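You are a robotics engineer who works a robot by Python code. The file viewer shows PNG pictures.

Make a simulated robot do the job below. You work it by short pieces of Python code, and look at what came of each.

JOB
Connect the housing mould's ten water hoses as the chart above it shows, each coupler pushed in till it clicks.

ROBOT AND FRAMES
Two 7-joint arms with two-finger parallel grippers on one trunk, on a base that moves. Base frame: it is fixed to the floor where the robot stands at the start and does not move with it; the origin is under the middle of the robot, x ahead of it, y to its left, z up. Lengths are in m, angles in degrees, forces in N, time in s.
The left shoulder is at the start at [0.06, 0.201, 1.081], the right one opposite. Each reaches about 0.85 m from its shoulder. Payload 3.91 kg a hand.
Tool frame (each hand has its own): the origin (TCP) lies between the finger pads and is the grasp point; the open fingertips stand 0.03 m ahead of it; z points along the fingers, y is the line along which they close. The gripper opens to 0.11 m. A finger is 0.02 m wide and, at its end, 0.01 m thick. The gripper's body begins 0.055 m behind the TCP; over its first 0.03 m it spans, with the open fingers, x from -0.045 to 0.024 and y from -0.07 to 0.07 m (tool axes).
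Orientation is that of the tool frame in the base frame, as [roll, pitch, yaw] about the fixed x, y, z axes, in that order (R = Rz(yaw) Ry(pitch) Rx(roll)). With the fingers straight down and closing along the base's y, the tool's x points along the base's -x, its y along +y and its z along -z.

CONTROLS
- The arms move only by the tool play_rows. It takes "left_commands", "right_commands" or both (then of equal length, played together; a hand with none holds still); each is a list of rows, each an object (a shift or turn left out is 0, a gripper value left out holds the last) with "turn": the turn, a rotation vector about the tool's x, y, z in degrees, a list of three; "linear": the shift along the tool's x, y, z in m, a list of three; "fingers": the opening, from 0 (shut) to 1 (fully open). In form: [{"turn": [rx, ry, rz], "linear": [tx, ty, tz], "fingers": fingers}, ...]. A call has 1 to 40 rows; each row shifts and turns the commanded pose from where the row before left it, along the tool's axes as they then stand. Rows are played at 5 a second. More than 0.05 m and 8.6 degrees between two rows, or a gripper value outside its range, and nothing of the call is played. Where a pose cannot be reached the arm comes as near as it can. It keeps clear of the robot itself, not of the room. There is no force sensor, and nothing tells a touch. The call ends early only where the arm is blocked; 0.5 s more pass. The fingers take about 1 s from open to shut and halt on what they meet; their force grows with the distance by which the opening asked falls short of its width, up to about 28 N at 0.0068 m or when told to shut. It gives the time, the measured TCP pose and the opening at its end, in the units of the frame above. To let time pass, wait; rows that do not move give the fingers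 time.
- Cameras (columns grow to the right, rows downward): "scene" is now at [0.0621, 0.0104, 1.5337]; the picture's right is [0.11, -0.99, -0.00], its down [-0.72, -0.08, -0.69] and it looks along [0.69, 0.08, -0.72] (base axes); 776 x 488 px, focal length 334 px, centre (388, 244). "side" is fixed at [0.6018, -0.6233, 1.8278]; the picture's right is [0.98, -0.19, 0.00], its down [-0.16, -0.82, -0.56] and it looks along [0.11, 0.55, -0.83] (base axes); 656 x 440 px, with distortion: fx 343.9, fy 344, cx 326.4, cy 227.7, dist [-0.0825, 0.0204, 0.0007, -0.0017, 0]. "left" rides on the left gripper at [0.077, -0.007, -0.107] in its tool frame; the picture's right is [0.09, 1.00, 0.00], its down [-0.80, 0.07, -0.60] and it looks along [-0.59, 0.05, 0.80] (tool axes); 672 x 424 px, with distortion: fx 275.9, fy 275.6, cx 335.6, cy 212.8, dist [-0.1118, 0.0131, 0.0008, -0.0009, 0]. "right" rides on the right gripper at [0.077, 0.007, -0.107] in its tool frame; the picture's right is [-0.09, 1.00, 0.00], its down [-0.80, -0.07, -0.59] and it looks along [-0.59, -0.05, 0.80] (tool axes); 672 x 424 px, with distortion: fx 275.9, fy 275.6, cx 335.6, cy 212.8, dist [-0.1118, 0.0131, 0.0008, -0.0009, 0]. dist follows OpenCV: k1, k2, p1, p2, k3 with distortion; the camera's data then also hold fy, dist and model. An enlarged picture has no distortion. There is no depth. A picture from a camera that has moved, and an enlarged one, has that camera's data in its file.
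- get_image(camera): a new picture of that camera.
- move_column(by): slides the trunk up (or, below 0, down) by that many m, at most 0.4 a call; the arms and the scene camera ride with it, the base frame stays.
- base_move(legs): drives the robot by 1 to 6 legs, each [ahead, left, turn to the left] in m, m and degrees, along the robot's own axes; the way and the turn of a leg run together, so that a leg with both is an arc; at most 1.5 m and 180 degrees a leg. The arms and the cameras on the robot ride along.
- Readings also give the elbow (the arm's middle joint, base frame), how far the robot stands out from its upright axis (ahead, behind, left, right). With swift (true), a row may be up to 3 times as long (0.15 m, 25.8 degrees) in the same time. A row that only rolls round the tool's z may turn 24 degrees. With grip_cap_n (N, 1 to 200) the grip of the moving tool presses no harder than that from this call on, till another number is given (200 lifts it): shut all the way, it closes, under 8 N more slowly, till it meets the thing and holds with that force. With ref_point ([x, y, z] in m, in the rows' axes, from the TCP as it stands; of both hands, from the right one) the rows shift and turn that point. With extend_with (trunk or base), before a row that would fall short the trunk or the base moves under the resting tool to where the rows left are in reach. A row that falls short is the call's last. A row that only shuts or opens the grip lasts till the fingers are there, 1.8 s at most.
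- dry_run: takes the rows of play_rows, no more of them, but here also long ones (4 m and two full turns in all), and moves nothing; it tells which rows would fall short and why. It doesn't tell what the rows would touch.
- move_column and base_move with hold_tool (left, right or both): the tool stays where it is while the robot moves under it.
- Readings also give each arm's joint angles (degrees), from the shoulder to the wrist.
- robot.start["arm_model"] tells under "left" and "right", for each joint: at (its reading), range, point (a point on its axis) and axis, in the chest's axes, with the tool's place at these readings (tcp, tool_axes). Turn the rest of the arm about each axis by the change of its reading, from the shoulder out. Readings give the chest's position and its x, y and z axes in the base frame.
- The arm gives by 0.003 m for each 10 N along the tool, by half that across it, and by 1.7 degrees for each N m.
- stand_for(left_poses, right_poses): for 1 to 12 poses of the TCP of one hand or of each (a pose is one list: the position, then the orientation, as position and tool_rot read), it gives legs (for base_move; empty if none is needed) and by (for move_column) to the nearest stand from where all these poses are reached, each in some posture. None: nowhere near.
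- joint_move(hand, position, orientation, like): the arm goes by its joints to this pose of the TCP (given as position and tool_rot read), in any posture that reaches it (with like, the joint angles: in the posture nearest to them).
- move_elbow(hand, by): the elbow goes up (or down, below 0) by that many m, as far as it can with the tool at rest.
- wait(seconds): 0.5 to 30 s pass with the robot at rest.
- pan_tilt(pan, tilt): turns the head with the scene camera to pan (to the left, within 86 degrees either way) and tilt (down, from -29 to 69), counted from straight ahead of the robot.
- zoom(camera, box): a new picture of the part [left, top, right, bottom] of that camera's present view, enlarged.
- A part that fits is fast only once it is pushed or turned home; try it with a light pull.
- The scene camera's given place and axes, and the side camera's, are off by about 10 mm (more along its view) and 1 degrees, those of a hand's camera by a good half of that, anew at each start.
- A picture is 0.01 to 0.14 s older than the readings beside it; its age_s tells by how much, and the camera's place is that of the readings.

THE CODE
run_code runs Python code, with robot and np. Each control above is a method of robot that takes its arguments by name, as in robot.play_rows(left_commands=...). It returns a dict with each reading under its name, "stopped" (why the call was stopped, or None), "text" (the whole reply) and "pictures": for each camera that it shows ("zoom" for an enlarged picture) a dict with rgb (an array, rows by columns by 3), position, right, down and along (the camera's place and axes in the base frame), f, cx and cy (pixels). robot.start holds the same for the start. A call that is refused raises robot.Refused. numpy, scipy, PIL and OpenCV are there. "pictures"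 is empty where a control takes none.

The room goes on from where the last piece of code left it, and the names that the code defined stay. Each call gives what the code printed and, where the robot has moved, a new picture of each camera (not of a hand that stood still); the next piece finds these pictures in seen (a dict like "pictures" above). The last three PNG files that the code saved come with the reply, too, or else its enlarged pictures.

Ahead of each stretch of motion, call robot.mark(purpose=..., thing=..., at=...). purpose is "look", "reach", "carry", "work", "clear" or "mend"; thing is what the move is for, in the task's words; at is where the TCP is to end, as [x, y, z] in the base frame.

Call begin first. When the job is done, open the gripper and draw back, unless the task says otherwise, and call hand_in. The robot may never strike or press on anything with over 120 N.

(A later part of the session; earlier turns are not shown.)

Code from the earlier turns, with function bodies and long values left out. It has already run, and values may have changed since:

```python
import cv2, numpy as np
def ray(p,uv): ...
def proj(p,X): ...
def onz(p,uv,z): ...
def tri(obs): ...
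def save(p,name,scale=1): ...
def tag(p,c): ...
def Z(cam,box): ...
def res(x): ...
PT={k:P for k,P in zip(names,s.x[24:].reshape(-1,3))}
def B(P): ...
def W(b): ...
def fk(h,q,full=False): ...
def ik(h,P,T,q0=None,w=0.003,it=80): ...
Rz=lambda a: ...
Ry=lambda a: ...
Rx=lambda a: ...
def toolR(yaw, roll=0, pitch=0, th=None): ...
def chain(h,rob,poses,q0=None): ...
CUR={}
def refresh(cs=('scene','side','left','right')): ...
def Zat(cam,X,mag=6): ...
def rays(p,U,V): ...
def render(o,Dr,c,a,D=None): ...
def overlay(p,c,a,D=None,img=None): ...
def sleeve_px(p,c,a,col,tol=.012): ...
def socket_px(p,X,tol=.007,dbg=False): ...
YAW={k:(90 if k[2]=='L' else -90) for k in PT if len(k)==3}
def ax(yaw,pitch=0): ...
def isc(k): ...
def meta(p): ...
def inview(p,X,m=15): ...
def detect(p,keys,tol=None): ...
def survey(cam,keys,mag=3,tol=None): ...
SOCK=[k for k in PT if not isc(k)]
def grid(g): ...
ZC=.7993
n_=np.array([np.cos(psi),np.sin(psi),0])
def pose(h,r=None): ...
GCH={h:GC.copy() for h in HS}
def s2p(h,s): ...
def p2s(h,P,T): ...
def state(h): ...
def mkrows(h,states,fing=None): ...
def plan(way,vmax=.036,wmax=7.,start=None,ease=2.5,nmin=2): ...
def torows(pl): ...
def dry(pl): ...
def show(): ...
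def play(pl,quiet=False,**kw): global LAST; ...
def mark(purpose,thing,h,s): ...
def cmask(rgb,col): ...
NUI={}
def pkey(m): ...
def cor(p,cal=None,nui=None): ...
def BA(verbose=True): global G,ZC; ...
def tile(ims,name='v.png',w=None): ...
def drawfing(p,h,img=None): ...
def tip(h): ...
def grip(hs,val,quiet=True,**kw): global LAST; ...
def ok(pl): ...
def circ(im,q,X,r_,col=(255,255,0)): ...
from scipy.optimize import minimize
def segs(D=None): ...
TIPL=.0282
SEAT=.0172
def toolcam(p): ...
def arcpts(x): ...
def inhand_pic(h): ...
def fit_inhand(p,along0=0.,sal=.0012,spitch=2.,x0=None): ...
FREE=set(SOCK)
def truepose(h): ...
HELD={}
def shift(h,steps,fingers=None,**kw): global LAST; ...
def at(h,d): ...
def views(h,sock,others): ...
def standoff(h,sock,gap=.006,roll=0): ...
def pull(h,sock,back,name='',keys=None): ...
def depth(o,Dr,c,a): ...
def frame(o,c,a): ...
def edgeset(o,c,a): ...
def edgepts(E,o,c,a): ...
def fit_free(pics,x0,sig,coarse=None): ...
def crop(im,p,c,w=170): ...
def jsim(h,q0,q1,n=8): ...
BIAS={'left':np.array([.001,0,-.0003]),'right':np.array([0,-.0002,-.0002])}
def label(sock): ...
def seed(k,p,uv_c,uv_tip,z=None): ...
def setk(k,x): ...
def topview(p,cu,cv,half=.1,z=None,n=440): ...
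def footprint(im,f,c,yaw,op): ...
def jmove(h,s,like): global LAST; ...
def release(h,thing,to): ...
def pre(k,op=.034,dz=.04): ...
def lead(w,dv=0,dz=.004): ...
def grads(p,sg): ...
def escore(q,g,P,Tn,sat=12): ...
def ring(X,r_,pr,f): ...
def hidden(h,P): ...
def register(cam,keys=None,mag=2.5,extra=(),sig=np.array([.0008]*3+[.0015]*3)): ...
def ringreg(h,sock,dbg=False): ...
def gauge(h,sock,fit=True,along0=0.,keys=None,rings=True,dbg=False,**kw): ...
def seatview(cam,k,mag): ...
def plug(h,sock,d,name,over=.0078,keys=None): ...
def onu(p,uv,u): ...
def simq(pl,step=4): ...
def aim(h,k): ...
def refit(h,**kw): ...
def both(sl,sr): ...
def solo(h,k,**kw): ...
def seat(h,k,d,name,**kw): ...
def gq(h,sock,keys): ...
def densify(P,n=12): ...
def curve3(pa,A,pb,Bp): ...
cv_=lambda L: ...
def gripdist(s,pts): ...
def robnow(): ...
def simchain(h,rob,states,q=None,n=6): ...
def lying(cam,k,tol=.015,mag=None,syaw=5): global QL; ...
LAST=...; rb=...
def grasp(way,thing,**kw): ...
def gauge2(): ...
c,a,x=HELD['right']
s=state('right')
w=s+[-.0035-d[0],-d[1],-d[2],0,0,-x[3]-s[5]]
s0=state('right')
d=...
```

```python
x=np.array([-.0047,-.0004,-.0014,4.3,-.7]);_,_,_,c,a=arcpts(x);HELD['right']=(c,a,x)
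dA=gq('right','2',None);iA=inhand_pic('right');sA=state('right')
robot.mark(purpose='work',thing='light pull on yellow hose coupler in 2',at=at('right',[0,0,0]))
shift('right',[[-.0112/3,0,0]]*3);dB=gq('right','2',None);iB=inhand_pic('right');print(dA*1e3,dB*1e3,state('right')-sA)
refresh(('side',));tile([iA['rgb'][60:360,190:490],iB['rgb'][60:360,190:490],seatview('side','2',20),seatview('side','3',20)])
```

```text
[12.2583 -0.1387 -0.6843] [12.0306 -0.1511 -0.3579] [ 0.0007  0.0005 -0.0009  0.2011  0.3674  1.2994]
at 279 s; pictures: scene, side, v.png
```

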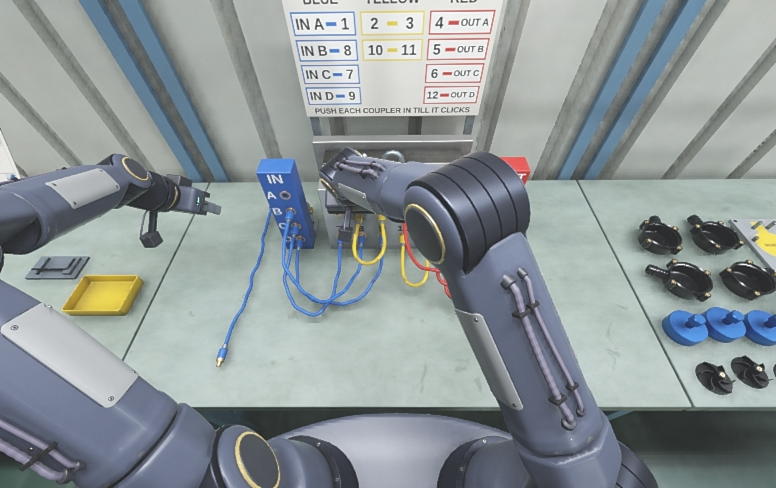

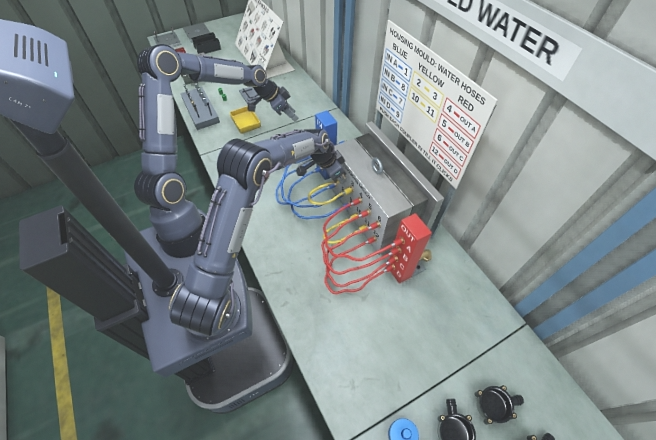

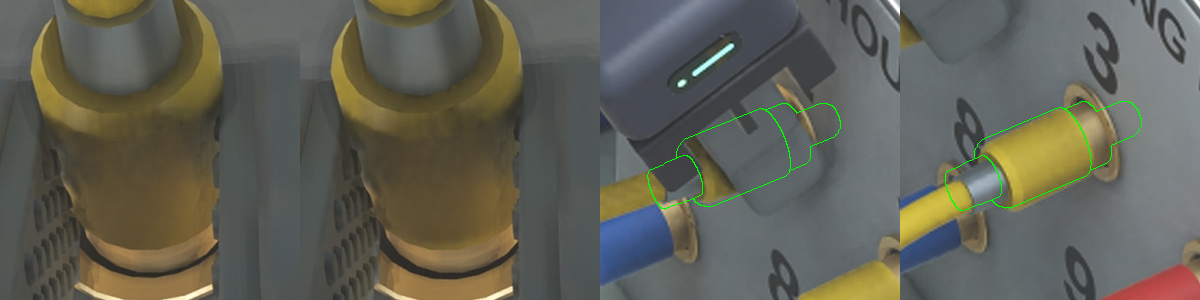

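```python
FREE.discard('2');wR=release('right','yellow hose coupler in 2',None);refresh()
x,_=lying('scene','B1F');setk('B1F',x);x,_=lying('side','B1N');setk('B1N',x)
b_=B(PT['B1F']);wl=np.array([b_[0],b_[1],ZC+.04,YAW['B1F']-4,0,5,.036])
pl=plan({'left':[[.83,.415,.975,-10,0,4],[.90,.40,.945,-9,0,5],[.968,.372,.885,-7,0,5],wl],'right':[wR,[.72,.0,1.06,0,0,-6,.034],[.69,-.17,1.08,0,0,-9,.04],[.685,-.21,1.08,0,0,-10,.04]]},vmax=.034);simq(pl)
if ok(pl):
    mark('reach','blue hose for IN A - 1','left',wl);r=play(pl);wl,im=aim('left','B1F');refresh(('side','scene'));tile([im,Zat('side',W([.88,.33,.98]),5),seatview('side','2',20)])
```

```text
B1F scene NO BLOB [ 0.9744  0.3639  0.81    2.7298 -0.025 ] q0.22 moved mm [-7.2 -0.3]
B1N side NO BLOB [  0.5265   0.3801   0.81   177.5487  -0.0346] q0.12 moved mm [-1.9  3.8]
left min [ 16.  28.  -2.  45.  -7.  30. -41.] max [ 34.  66.  11.  85.  -2.  36. -19.] end [ 16.  66.  -2.  46.  -7.  30. -19.] err 0.0000
right min [-53.  12. -30.  70. -23.  42.  18.] max [-38.  61. -21. 104. -18.  51.  46.] end [-38.  12. -30. 104. -21.  51.  18.] err 0.0001
t 284.4 rows 15
left [ 0.9743  0.3625  0.8493 -1.1501  0.0821  5.2   ] open 0.0358 q [15.9, 65.6, -2.3, 46.6, -7.3, 28.8, -18.7] elb [0.56 0.32 1.18]
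right [ 0.6825 -0.2098  1.0779 -0.2989  0.1903 -9.6998] open 0.0404 q [-37.5, 10.7, -29.0, 104.8, -22.2, 49.9, 18.4] elb [ 0.32 -0.29  1.4 ]
B1F left NO BLOB [ 0.9807  0.3664  0.8099 -1.1917 -0.4695] q0.40 moved mm [6.3 2.5]
left B1F refs [] true-read [-1.5 -0.5 -3.6]
at 284 s; pictures: scene, right, left, side, v.png
```

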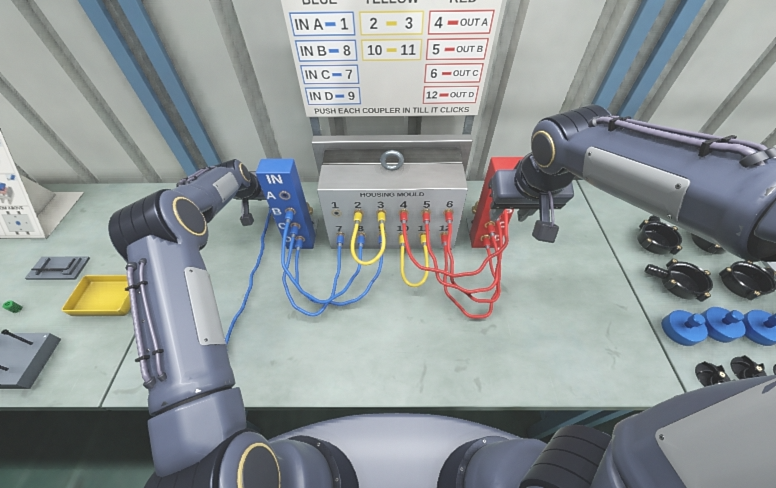

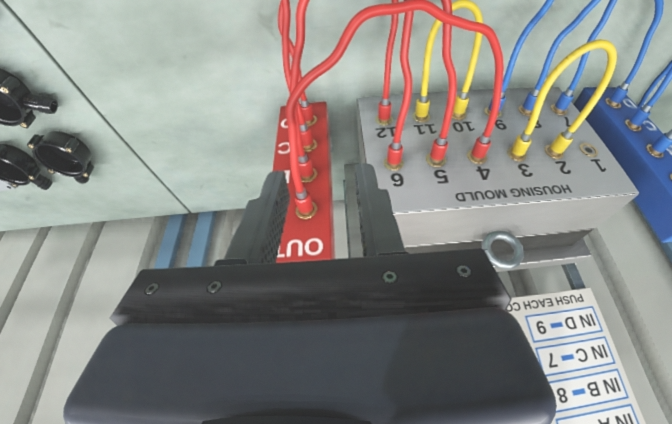

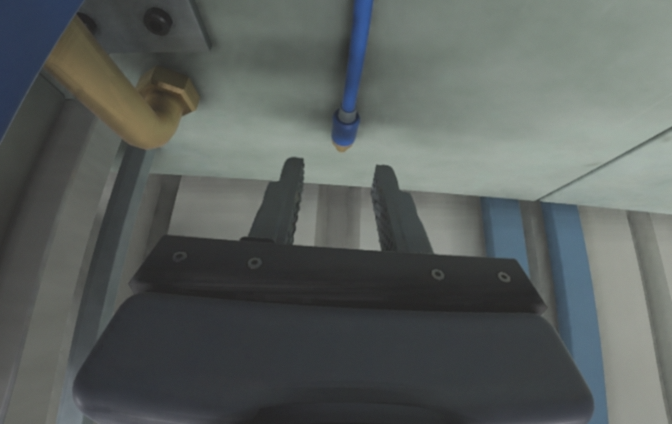

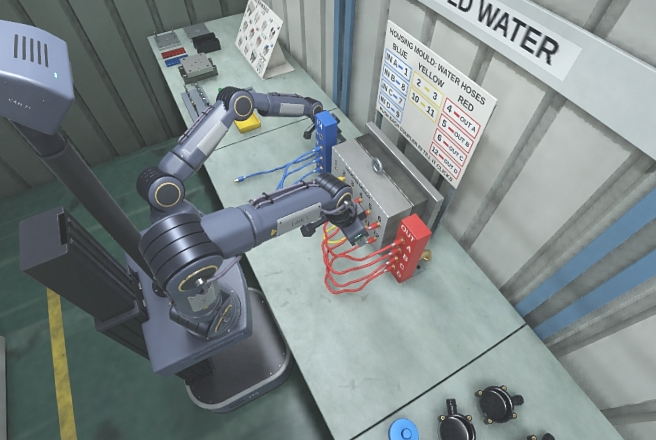

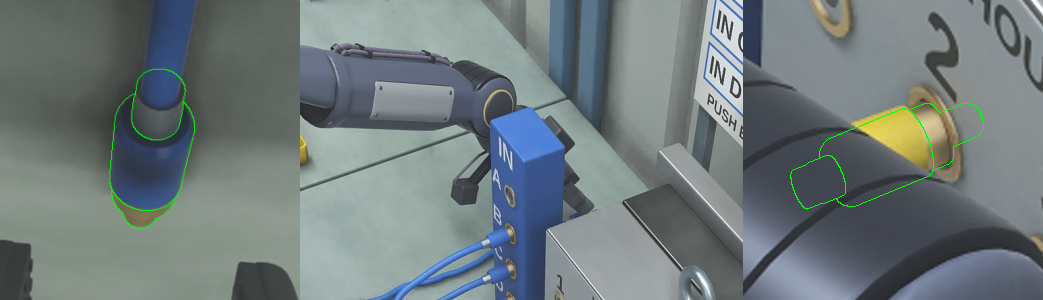

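```python
PT['B1F']=W([.9816,.3642,ZC]);YAW['B1F']=-1.5;PT['B1N']=W([.5284,.3763,ZC]);YAW['B1N']=178.5
x,im0=lying('side','B1N');wl,im=aim('left','B1F');wl[5]=5;wl[2]+=.0003;print(wl)
if np.linalg.norm(wl[:2]-[.982,.365])<.005 and grasp({'left':wl},'blue hose for IN A - 1',spitch=7):
    wl=standoff('left','1');pt=wl[5];print(wl)
    WY=[[.968,.372,.89,-4,0,pt],[.88,.385,1.02,-8,0,pt],[.765,.36,1.075,-14,0,pt],[.745,.23,1.065,-16,0,pt],[.75,.145,1.0,-7,0,pt],lead(wl,dz=.008),wl]
    simchain('left',rb,[state('left')]+WY)
    for w in WY:print(np.round(w[:3],2),'dist to free end %.3f'%np.linalg.norm(np.array(w[:3])-[.528,.376,.81]))
```

```text
B1N side found [  0.5284   0.3767   0.81   178.211   -0.1263] q0.55 moved mm [0.  0.4]
B1F left NO BLOB [ 0.9808  0.3664  0.8099 -1.1967 -0.5128] q0.40 moved mm [-0.8  2.2]
left B1F refs [] true-read [ 0.5 -0.4 -0.8]
[ 0.981   0.3648  0.8104 -1.1967  0.      5.    ]
left open 0.0153 z 0.8100 [ 0.15  0.03 -1.01 -5.48 -0.36] q0.49
[np.float64(0.7873274973882682), np.float64(0.13483593195962218), np.float64(0.9460116211443949), 0.07, 0, np.float64(5.481384637866029)]
left [ 0.97  0.37  0.89 -4.    0.    5.48] [ 18.  61.   1.  48.  -7.  33. -23.] err 0.000 [0.55 0.33 1.2 ]
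left [ 0.88  0.38  1.02 -8.    0.    5.48] [ 20.  36.   4.  69.  -6.  38. -29.] err 0.000 [0.46 0.35 1.31]
left [  0.76   0.36   1.08 -14.     0.     5.48] [ 26.  15.   9.  91.  -1.  38. -38.] err 0.000 [0.35 0.34 1.37]
left [  0.74   0.23   1.06 -16.     0.     5.48] [  8.  12.   8. 105. -17.  29. -11.] err 0.000 [0.34 0.32 1.39]
left [ 0.75  0.14  1.   -7.    0.    5.48] [-22.  24. -13. 112. -49.  18.  41.] err 0.000 [0.4  0.25 1.39]
left [0.77 0.13 0.95 0.07 0.   5.48] [-32.  36. -27. 108. -54.  11.  59.] err 0.000 [0.44 0.19 1.37]
left [0.79 0.13 0.95 0.07 0.   5.48] [-30.  38. -26. 106. -54.  11.  59.] err 0.000 [0.45 0.19 1.37]
[0.97 0.37 0.89] dist to free end 0.447
[0.88 0.38 1.02] dist to free end 0.410
[0.76 0.36 1.08] dist to free end 0.356
[0.74 0.23 1.06] dist to free end 0.365
[0.75 0.14 1.  ] dist to free end 0.372
[0.77 0.13 0.95] dist to free end 0.374
[0.79 0.13 0.95] dist to free end 0.379
at 287 s; pictures: scene, left, side, v.png
```

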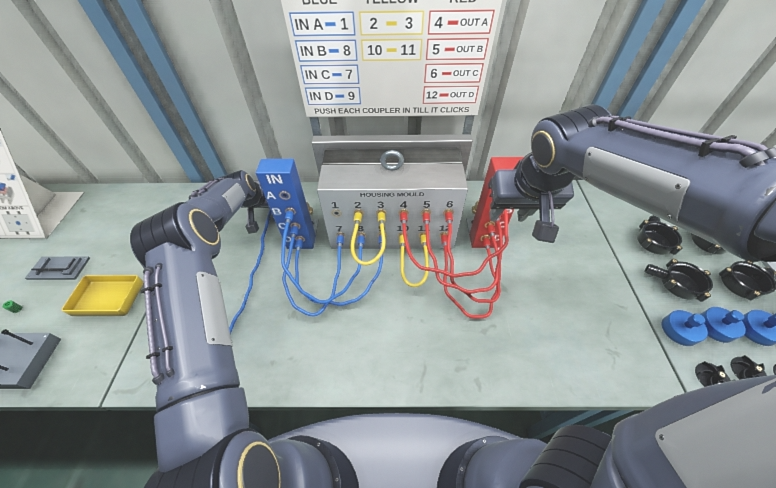

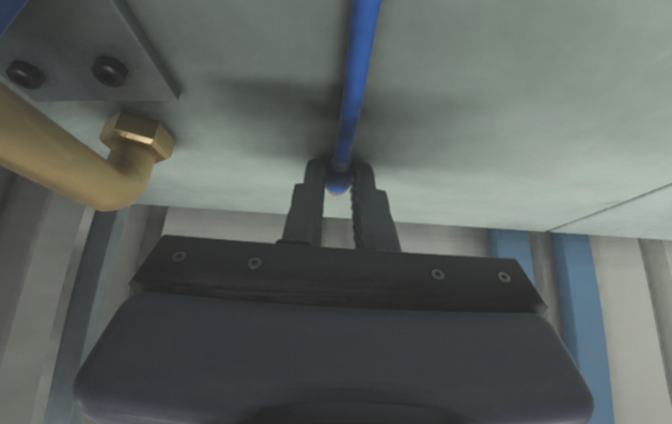

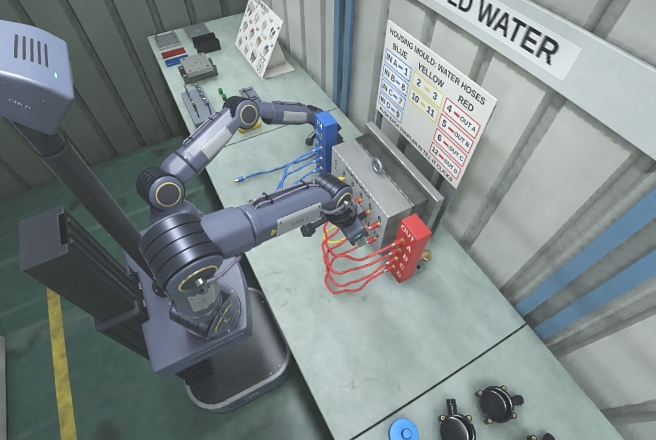

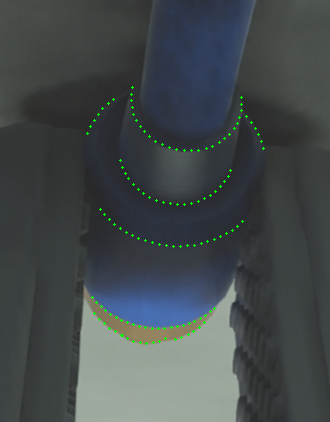

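```python
WY=[[.968,.372,.89,-5,0,pt],[.895,.385,1.03,-16,0,pt],[.79,.345,1.085,-32,0,pt],[.757,.225,1.065,-32,0,pt],[.755,.148,1.0,-15,0,pt],np.array(wl)+[-.013,.002,.008,-3,0,0],wl]
pl=plan({'left':WY,'right':[None]*7},vmax=.028,wmax=6,ease=3.5);del pl['right'];simq(pl)
if ok(pl):
    mark('carry','blue hose to 1','left',wl);r=play(pl);dl=solo('left','1',spitch=7)
```

```text
left min [-35.  16. -32.  40. -39.   8. -55.] max [ 32.  72.  19. 111.   2.  52.  44.] end [-35.  40. -32. 106. -37.   9.  44.] err 0.0000
t 293.3 rows 28
left [ 0.7868  0.136   0.9474 -0.3003  0.      5.5   ] open 0.0153 q [-35.2, 39.3, -31.9, 105.9, -35.8, 8.9, 42.4] elb [0.44 0.17 1.37]
right [ 0.6856 -0.2103  1.0786 -0.2989  0.1903 -9.6998] open 0.0404 q [-37.3, 10.9, -29.0, 104.6, -22.0, 49.9, 18.2] elb [ 0.32 -0.29  1.4 ]
left->1: tip-socket mm [-6.03 -1.37  1.27] yaw -0.6 pitch -0.1 | inhand [-0.1 -0.  -1.  -5.6 -0.3] q0.59 | ref [] res 0.00 rings ['1', '2', '7', '8', '3'] [-0.4 -0.4  1.4] | true-read [ 0.7 -2.2 -0. ]
at 293 s; pictures: scene, left, side, v.png
```

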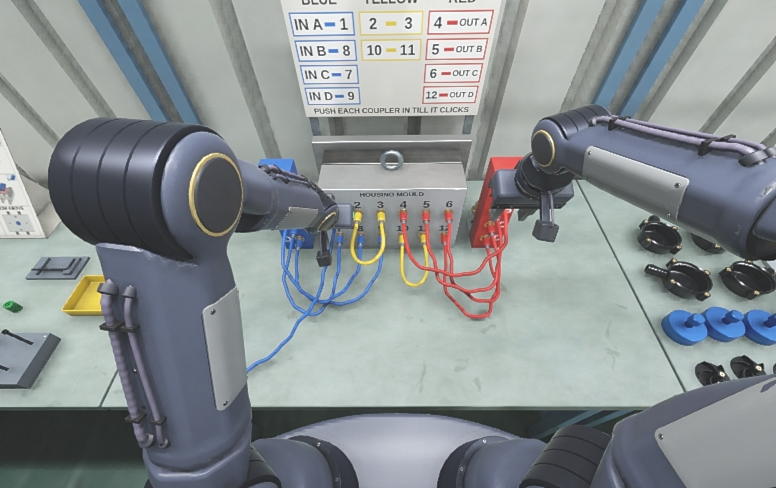

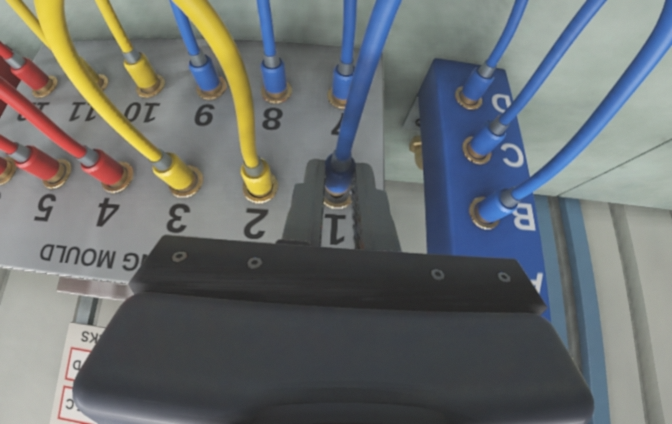

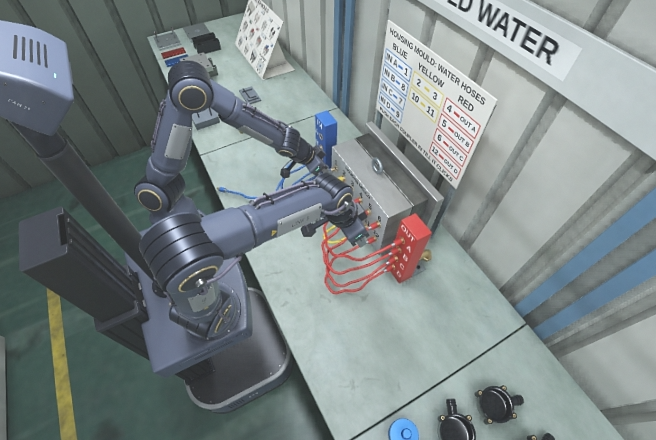

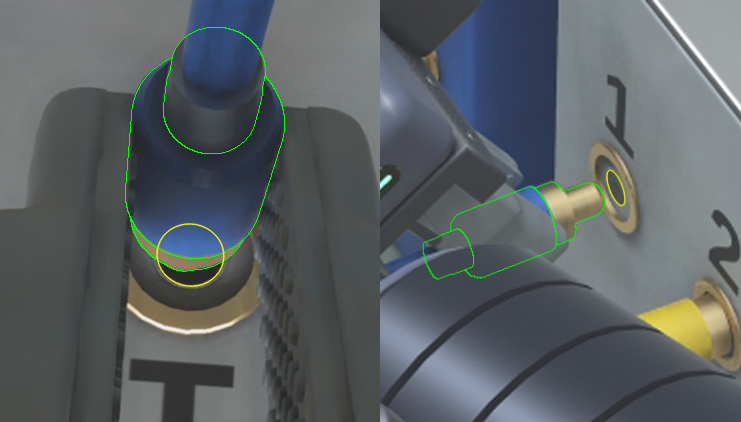

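```python
def plug2(h,sock,d,name,over=.0078):
    d=d-BIAS[h];nm=label(sock)
    robot.mark(purpose='work',thing=f'{name} coupler into {nm}',at=at(h,[.011-d[0],-d[1],-d[2]]))
    first=np.array([max(0,-d[0]-.0025)*.5,-d[1]*.9,-d[2]*.9]);rem=-d[0]-first[0];s0=state(h)
    shift(h,[first]+[[(rem+.0042)/3,0,0]]*3);d1=gq(h,sock,None);print('entered',(d1*1e3).round(1))
    if d1[0]<.0012 or np.abs(d1[1:]).max()>.0013:print('NOT ENTERED');return False
    shift(h,[[(.0068+over)/4,0,-.0001]]*4);s1=state(h);d2=gq(h,sock,None);print('pushed',(d2*1e3).round(1),'dpitch %.1f'%(s1[5]-s0[5]))
    if .005<d2[0]<.0092 and np.abs(d2[1:]).max()<.0016:
        shift(h,[[.0015,0,0]]*2);over+=.003;s1=state(h);d2=gq(h,sock,None);print('pushed more',(d2*1e3).round(1),'dpitch %.1f'%(s1[5]-s0[5]))
    if d2[0]<.009:print('NOT HOME, overshoot',over);return False
    robot.mark(purpose='work',thing=f'light pull on {name} coupler in {nm}',at=at(h,[0,0,0]))
    back=over+.011-d2[0]+.0042;shift(h,[[-back/3,0,.0001]]*3);s2=state(h);d3=gq(h,sock,None)
    good=d3[0]>.009 and d3[0]-d2[0]>-.0012
    print('pulled',(d3*1e3).round(1),'dpitch %.1f'%(s2[5]-s0[5]),'LATCHED' if good else 'CHECK','t',LAST['clock'])
    if good:FREE.discard(sock)
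    return good
if plug2('left','1',dl,'blue hose'):
    wL=release('left','blue hose coupler in 1',None)
refresh();a=Zat('side',W([.48,.35,.81]),8);tile([a,seatview('left','1',4)])
```

```text
entered [ 2.5  0.  -0.9]
pushed [ 8.6  0.3 -2.9] dpitch -1.2
NOT HOME, overshoot 0.0078
at 296 s; pictures: scene, left, side, v.png
```

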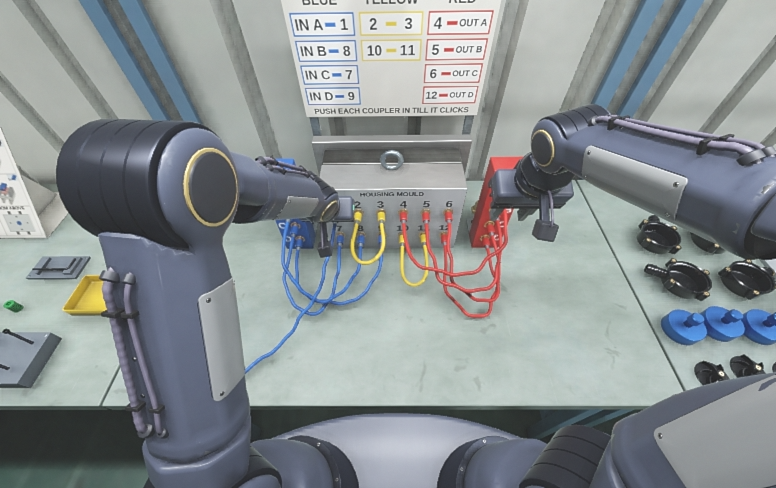

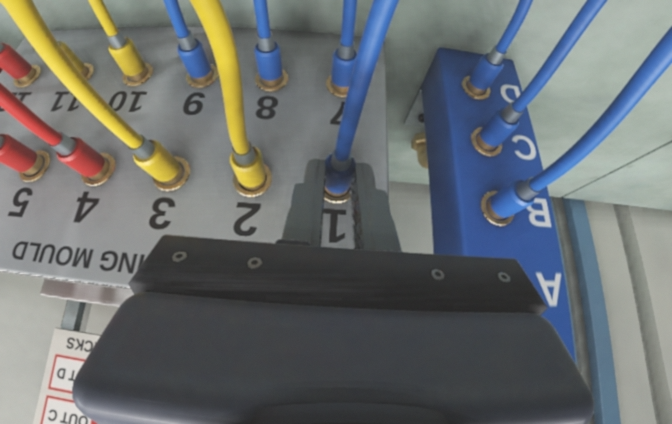

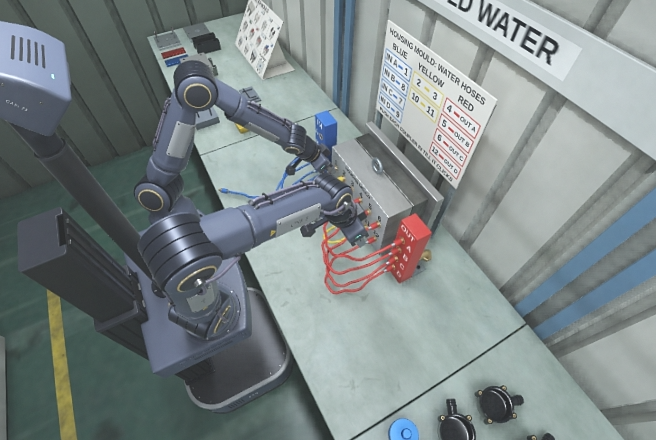

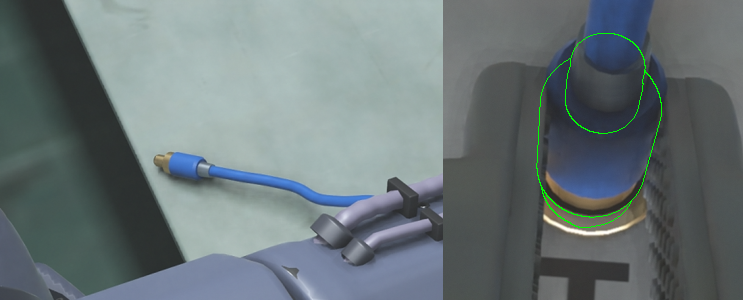

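```python
def ringreg(h,sock,dbg=False):
    p0=CUR[h];key=pkey(p0);e0=NUI.get(key,np.zeros(6)).copy();q0=cor(p0);o=q0['position'];P_,T_=truepose(h);c,a=P_+T_@HELD[h][0],T_@HELD[h][1]
    ks=sorted([k for k in SOCK if inview(p0,PT[k])and np.linalg.norm(PT[k]-o)<.27],key=lambda k:np.linalg.norm(PT[k]-PT[sock]));items=[];f=np.radians(np.arange(0,360,4.))
    for k in ks:
        A=[ring(PT[k],.0092,.001,f),ring(PT[k],.0122,.001,f)];P=np.vstack([x[0] for x in A]);Tn=np.vstack([x[1] for x in A]);vis=~hidden(h,P)&(depth(o,P-o,c,a*1)>.999)
        if k not in FREE and k!=sock:vis&=depth(o,P-o,PT[k]-SEAT*n_,n_)>.99
        if vis.sum()<25:continue
        if k not in FREE and k!=sock:
            cc=PT[k]-SEAT*n_;E=edgeset(o,cc,n_);E=E[(E[:,0]>-.0095)&(E[:,0]<.0112)][::2];P2,T2=edgepts(E,o,cc,n_);v2=~hidden(h,P2);P=np.vstack([P[vis],P2[v2]]);Tn=np.vstack([Tn[vis],T2[v2]]);vis=np.ones(len(P),bool)
        items.append((k,Zat(h,PT[k]-.008*n_,4),P[vis],Tn[vis]))
        if len(items)>=6:break
    sig=np.array([.0009]*3+[.0015]*3);e=e0.copy()
    for it_,sg in enumerate((2.6,1.4)):
        gs=[grads(it[1],sg) for it in items]
        def fn(y):
            e=y*sig;t=0
            for (k,p,P,Tn),g in zip(items,gs):t+=escore(cor(p,None,{key:e}),g,P,Tn).sum()*(2 if k==sock else 1)
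            return -t/60+.02*(y*y).sum()
        y0=e/sig
        if it_==0:y0=min((y0+np.array([dx,dy,0,0,0,0]) for dx in np.arange(-3,3.1,.75) for dy in np.arange(-4.5,4.6,.75)),key=fn)
        s=minimize(fn,y0,method='Nelder-Mead',options=dict(initial_simplex=np.vstack([y0,y0+np.eye(6)*.5]),xatol=.03,fatol=1e-3));e=s.x*sig
    before=B(truepose(h)[0]);NUI[key]=e;dl=(B(truepose(h)[0])-before)*1e3
    return [it[0] for it in items],dl
print(gq('left','1',None)*1e3,state('left'))
tile([seatview('side','1',20),seatview('left','1',4),seatview('left','2',4),seatview('right','1',8)])
```

```text
[10.0627 -0.0093 -0.5064] [ 0.8035  0.1365  0.9467 -0.2502  0.0828  4.3   ]
at 296 s; pictures: v.png
```

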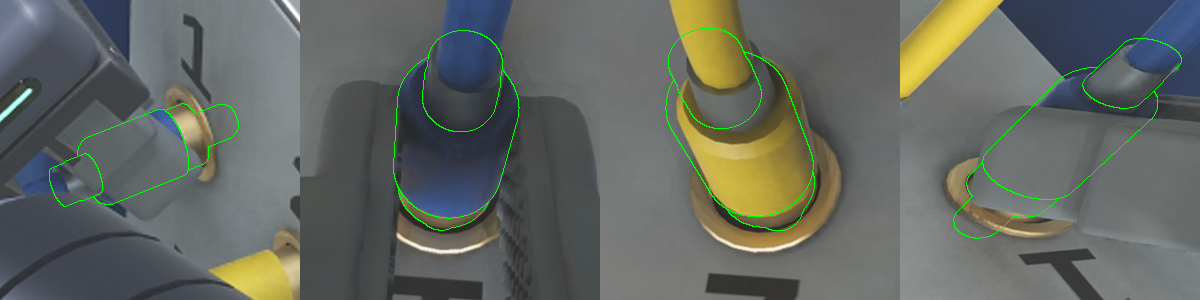

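```python
dA=gq('left','1',None);sA=state('left')
robot.mark(purpose='work',thing='light pull on blue hose coupler in 1',at=at('left',[0,0,0]))
shift('left',[[-.0128/3,0,.0001]]*3);dB=gq('left','1',None);print(dA*1e3,dB*1e3,state('left')-sA)
if dB[0]-dA[0]>-.0012:
    FREE.discard('1');wL=release('left','blue hose coupler in 1',None);refresh()
    a=Zat('side',W([.48,.35,.81]),8);seed('B1N',a,(186*1.48,165*1.48),(156*1.48,159*1.48));x,im=lying('side','B1N',mag=12);setk('B1N',x);tile([im])
    b_=B(PT['B1N']);y=YAW['B1N']%360;wl=np.array([b_[0],b_[1],ZC+.04,y,0,0,.034])
    WY=[wL,[.69,.2,1.04,30,0,0,.034],[.55,.31,.97,95,0,0],[b_[0]+.01,b_[1]-.005,.885,y-6,0,0],wl,wl-[0,0,.04,0,0,0,0]]
    simchain('left',rb,[state('left')]+WY);print(ok(plan({'left':WY},vmax=.036,wmax=7.8)))
```

```text
[10.0272  0.0003 -0.4894] [ 9.7974  0.0335 -0.675 ] [-0.0001 -0.0023 -0.001  -0.1004 -0.1645  1.4   ]
B1N [0.4513 0.3507 0.81  ] 137.67696700239998
B1N side found [  0.4529   0.3478   0.81   136.5321  -0.4734] q0.52 moved mm [ 1.7 -3. ]
left [ 0.78  0.13  0.99 -0.35 -0.08  5.7 ] [-36.  32. -30. 106. -36.  16.  40.] err 0.000 [0.42 0.19 1.39]
left [ 0.69  0.2   1.04 30.    0.    0.  ] [-59.  22. -50. 112. -37.  38.  65.] err 0.000 [0.34 0.2  1.41]
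left [ 0.55  0.31  0.97 95.    0.    0.  ] [-61.  33. -69. 125. -28.  45. 112.] err 0.000 [0.36 0.14 1.4 ]
left [  0.46   0.34   0.88 130.53   0.     0.  ] [-40.  44. -65. 130. -13.  35. 126.] err 0.000 [0.45 0.13 1.36]
left [  0.45   0.35   0.85 136.53   0.     0.  ] [-31.  49. -60. 130.  -8.  30. 128.] err 0.000 [0.49 0.14 1.33]
left [  0.45   0.35   0.81 136.53   0.     0.  ] [-25.  56. -54. 128.  -6.  23. 129.] err 0.000 [0.53 0.15 1.3 ]
True
at 298 s; pictures: scene, left, side, v.png
```

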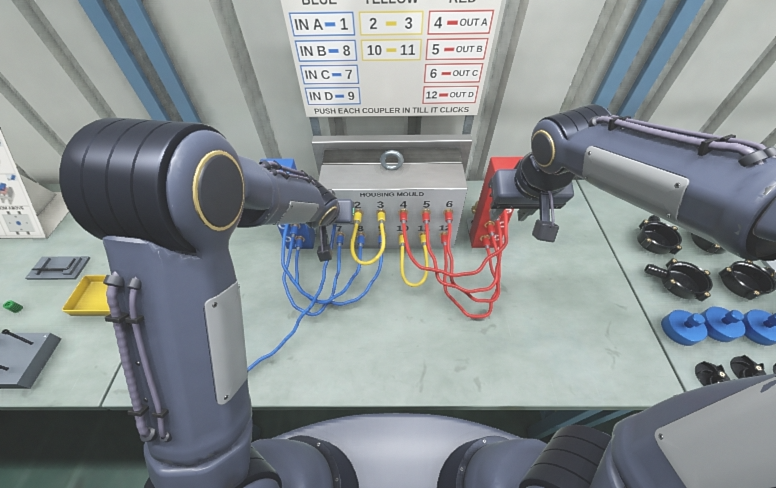

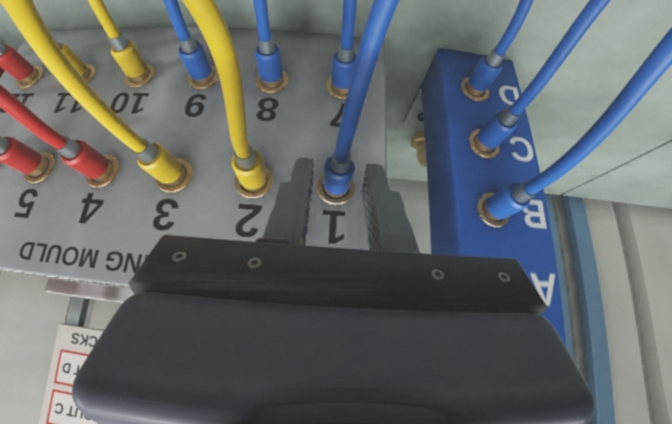

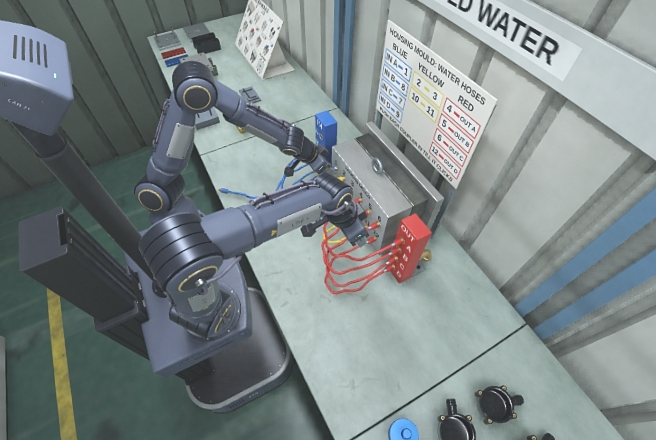

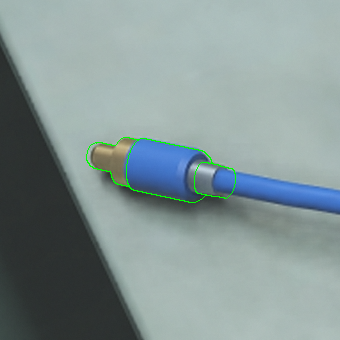

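```python
pl=plan({'left':WY[:-1]},vmax=.036,wmax=7.8)
mark('reach','blue hose, free coupler','left',wl);r=play(pl);refresh()
ps=[Zat('left',PT['B1N'],3.5),Zat('side',PT['B1N'],12),Zat('scene',PT['B1N'],9)]
x0=np.r_[B(PT['B1N']),YAW['B1N'],-3]
for p in ps:print(p['cam'],fit_free([p],x0,[.003,.003,.001,4,4]))
xb,s_=fit_free(ps[:2],x0,[.003,.003,.0015,4,5]);print(xb,s_)
tile([crop(overlay(p,W(xb[:3]),ax(xb[3],xb[4])),p,W(xb[:3])) for p in ps])
```

```text
t 303.3 rows 23
left [  0.4512   0.3502   0.8523 136.5497   0.0863   0.4   ] open 0.0342 q [-30.3, 47.2, -57.7, 129.8, -13.7, 31.0, 132.9] elb [0.48 0.16 1.34]
right [ 0.6848 -0.2114  1.0783 -0.3989  0.1901 -9.5998] open 0.0404 q [-37.3, 11.0, -29.0, 104.6, -22.0, 49.8, 18.1] elb [ 0.32 -0.29  1.41]
left (array([  0.4521,   0.3469,   0.81  , 132.1666,  -7.84  ]), np.float64(0.5045747170696114))
side (array([  0.4525,   0.3483,   0.8099, 132.703 ,  -6.4434]), np.float64(0.4721306733415943))
scene (array([  0.4519,   0.3497,   0.81  , 135.8154,  -2.3496]), np.float64(0.04996863746822319))
[  0.4528   0.3465   0.811  132.2333  -8.1635] 0.4530017880665983
at 303 s; pictures: scene, left, side, v.png
```

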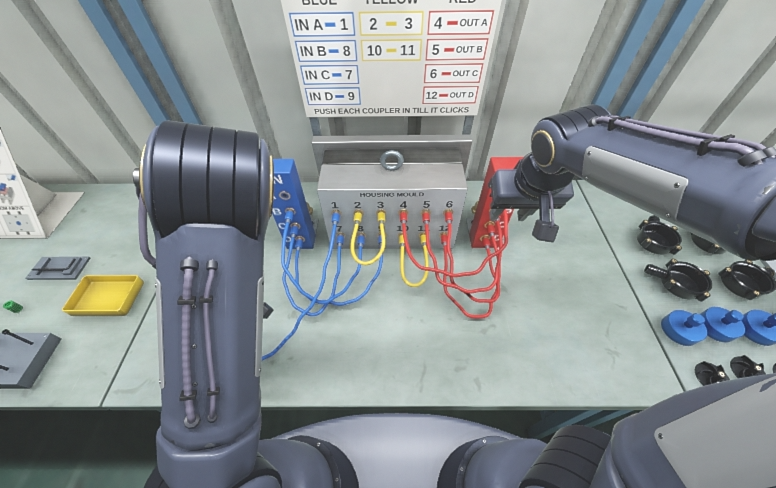

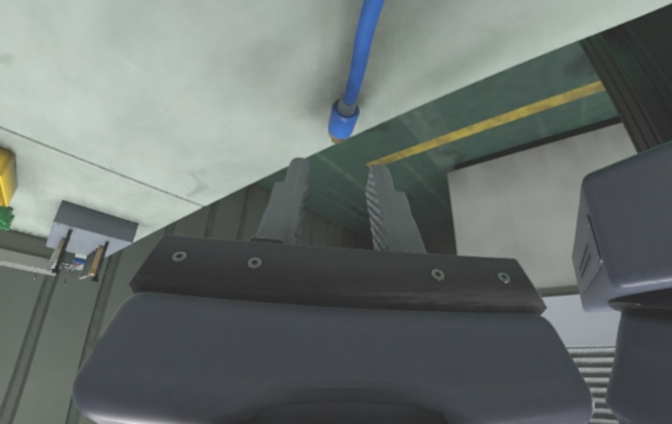

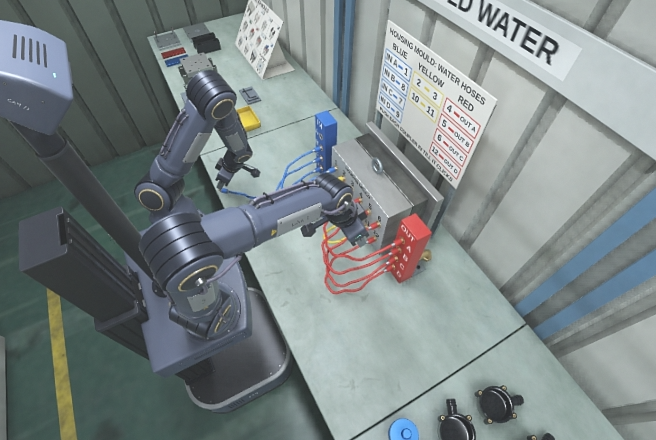

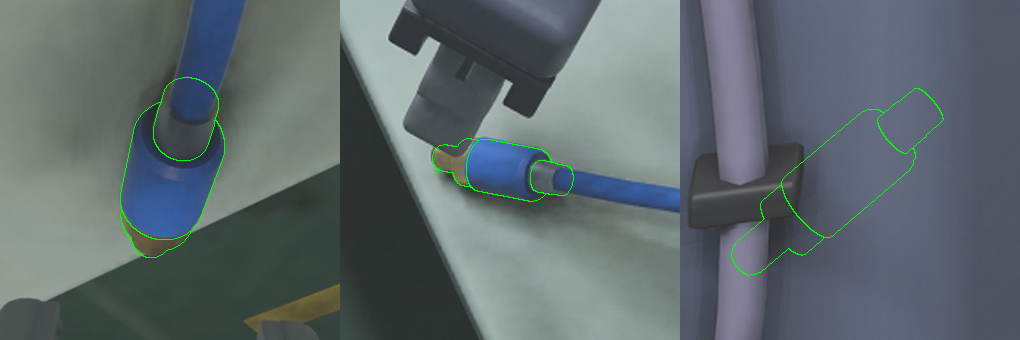

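```python
wl=np.array([.4526,.3469,.8102,132.2,0,-8.3])
if grasp({'left':wl},'blue hose, free coupler',spitch=4):
    wl=standoff('left','IA');print(wl)
    WY=[[.462,.355,.87,124,0,-6],[.50,.38,.935,104,0,-2],[.605,.395,1.0,66,0,0],[.725,.305,1.025,24,0,wl[5]],np.array(wl)+[-.013,.004,.005,3,0,0],wl]
    pl=plan({'left':WY},vmax=.03,wmax=7.2);simq(pl)
    if ok(pl):
        mark('carry','blue hose coupler to IN A','left',wl);r=play(pl);dl=solo('left','IA',spitch=4)
```

```text
left open 0.0163 z 0.8093 [ 0.29 -0.11  4.49 -0.19  0.21] q0.62
[np.float64(0.7871797579186187), np.float64(0.244629938155488), np.float64(1.0060262150503252), 0.07, 0, 0]
left min [-52.  16. -74.  99. -47.  15.   8.] max [-14.  48. -19. 134. -14.  37. 127.] end [-14.  26. -19.  99. -19.  26.   8.] err 0.0000
t 310.1 rows 22
left [ 0.7871  0.2459  1.0071  0.0497 -0.2582  0.6003] open 0.0164 q [-13.6, 25.6, -18.8, 99.2, -19.8, 25.5, 9.0] elb [0.41 0.27 1.38]
right [ 0.6847 -0.2111  1.0784 -0.3989  0.1901 -9.5998] open 0.0404 q [-37.3, 10.9, -29.0, 104.7, -22.0, 49.8, 18.2] elb [ 0.32 -0.29  1.41]
left->IA: tip-socket mm [-6.15  1.37  0.28] yaw 0.8 pitch 0.4 | inhand [ 0.8 -0.1  4.2 -0.1  0.8] q0.59 | ref [] res 0.00 rings ['IA', 'IB', 'IC', '1'] [0. 0. 0.] | true-read [-0.6 -0.4 -0.7]
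at 310 s; pictures: scene, left, side, v.png
```

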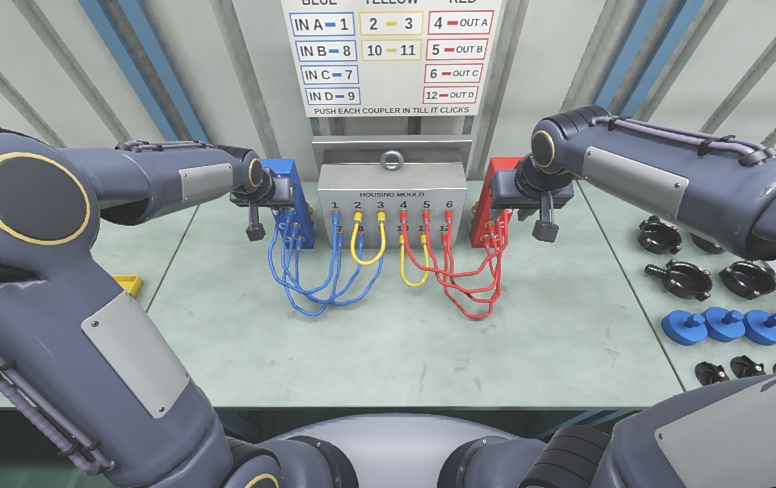

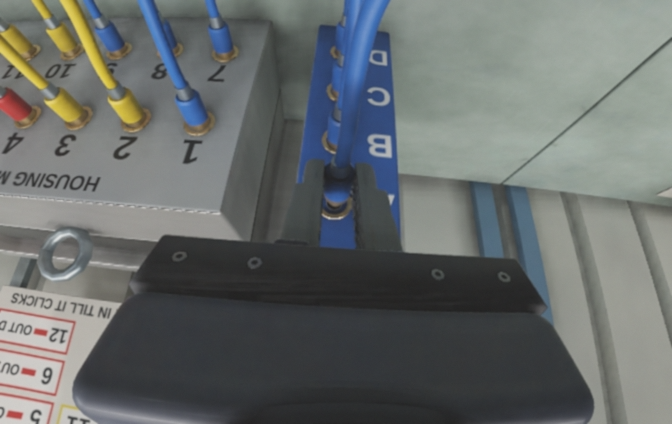

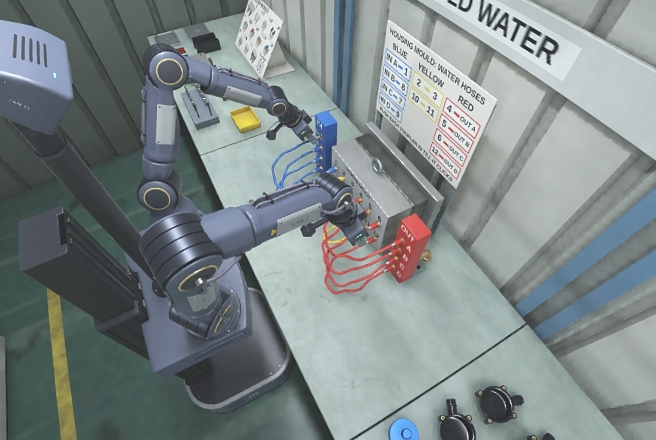

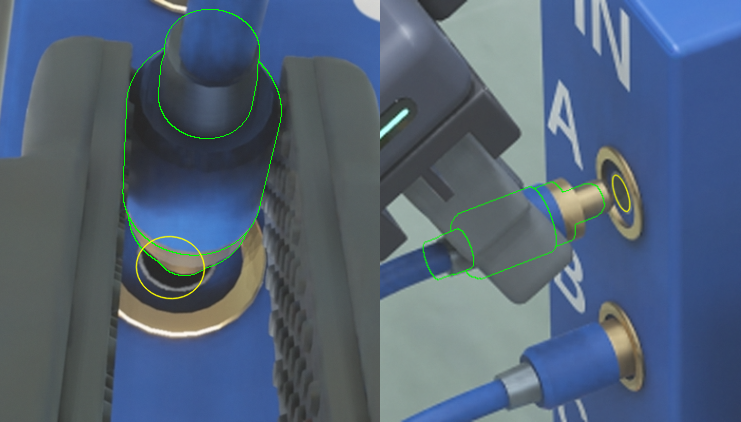

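```python
h='left';p0=CUR[h];key=pkey(p0);print(NUI[key])
z=Zat('left',PT['IA']-.01*n_,4);print(pkey(z)==key)
NUI[key]=np.zeros(6);print(ringreg('left','IA'),NUI[key])
ims=[]
for k in ('IA','IB','1','2'):
    z=Zat('left',PT[k]-.008*n_,4);im=z['rgb'].copy()
    for r_ in (.0092,.0122):circ(im,cor(z),PT[k]-.001*n_,r_,(0,255,0))
    ims.append(crop(im,z,PT[k],130))
tile(ims)
```

```text
[0. 0. 0. 0. 0. 0.]
False
(['IA', 'IB', 'IC', '1'], array([0., 0., 0.])) [0. 0. 0. 0. 0. 0.]
at 310 s; pictures: v.png
```

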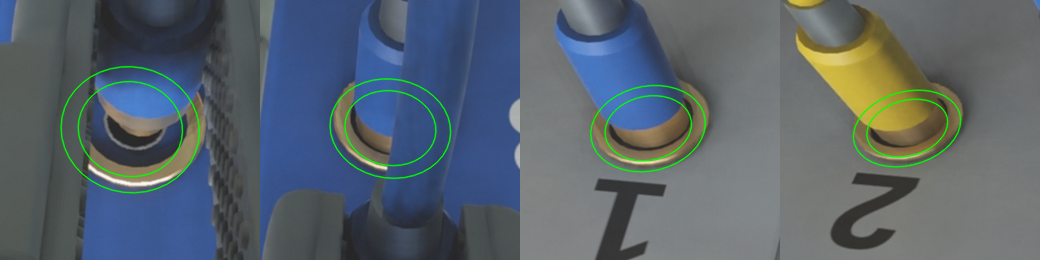

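```python
import inspect
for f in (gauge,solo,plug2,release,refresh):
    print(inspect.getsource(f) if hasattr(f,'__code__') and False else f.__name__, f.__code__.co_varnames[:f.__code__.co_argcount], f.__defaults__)
refresh()
print(state('left'))
dl,_=gauge('left','IA',along0=.0003,spitch=4)
print(dl)
```

```text
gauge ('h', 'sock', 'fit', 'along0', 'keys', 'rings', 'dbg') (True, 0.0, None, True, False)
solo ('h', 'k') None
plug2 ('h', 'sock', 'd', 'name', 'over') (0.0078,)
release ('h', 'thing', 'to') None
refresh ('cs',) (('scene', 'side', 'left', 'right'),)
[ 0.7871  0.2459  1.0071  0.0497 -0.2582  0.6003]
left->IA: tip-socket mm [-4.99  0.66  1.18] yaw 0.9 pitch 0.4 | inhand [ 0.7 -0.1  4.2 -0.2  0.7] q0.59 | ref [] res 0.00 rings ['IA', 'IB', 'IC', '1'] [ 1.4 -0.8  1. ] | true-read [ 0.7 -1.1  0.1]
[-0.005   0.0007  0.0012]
at 310 s; pictures: 1405_zoom.png, 1406_zoom.png, 1407_zoom.png
```

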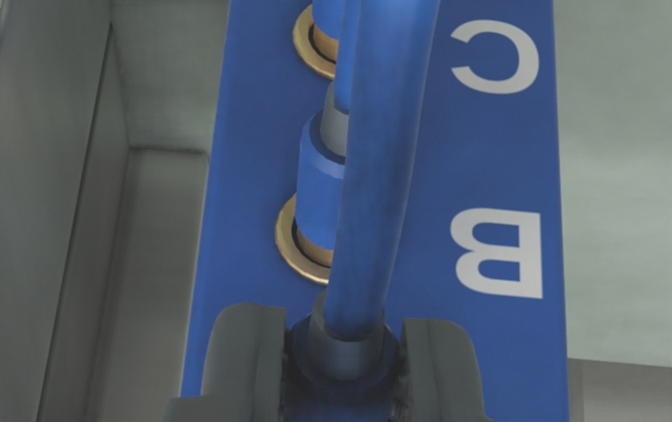

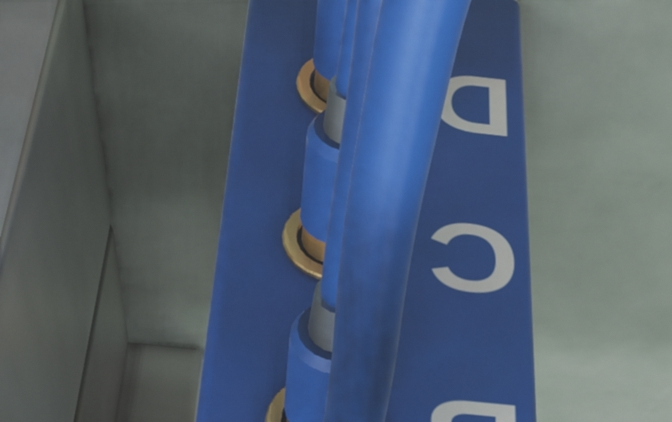

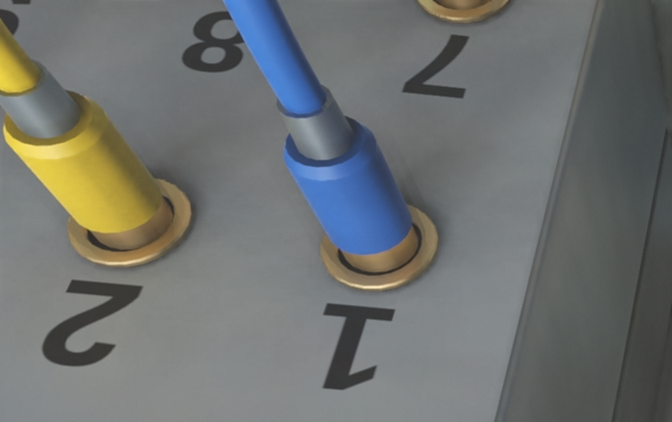

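```python
r=solo('left','IA',spitch=4)
print(r)
```

```text
left->IA: tip-socket mm [-4.87  0.68  1.13] yaw 0.9 pitch 0.4 | inhand [ 0.8 -0.1  4.2 -0.1  0.8] q0.58 | ref [] res 0.00 rings ['IA', 'IB', 'IC', '1'] [ 1.4 -0.8  1. ] | true-read [ 0.7 -1.1  0.1]
[-0.0049  0.0007  0.0011]
at 310 s; pictures: v.png
```

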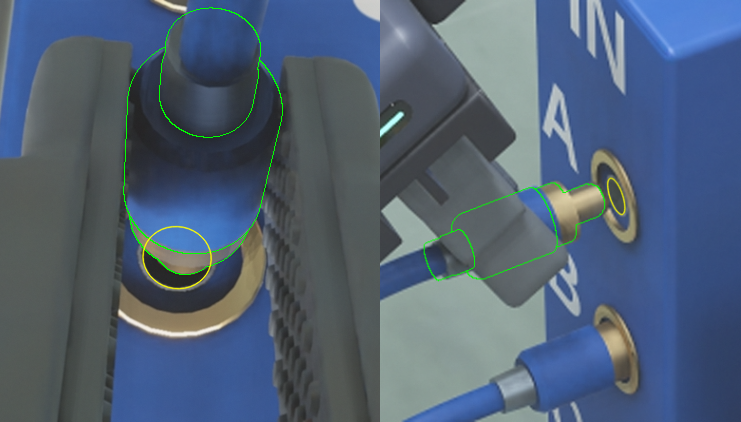

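```python
dl=np.array([-0.0049,0.00075,0.0010])
res=plug2('left','IA',dl,'blue hose')
print(res)
print(state('left'))
```

```text
entered [1.7 0.4 0.1]
pushed [9.1 0.6 0.1] dpitch -1.5
pushed more [9.3 0.6 0.4] dpitch -1.6
pulled [8.6 0.6 0.4] dpitch 0.1 CHECK t 314.1
False
[ 0.8011  0.2457  1.0079 -0.0003  0.      0.7   ]
at 314 s; pictures: scene, left, side, 1442_zoom.png, 1443_zoom.png, 1444_zoom.png
```

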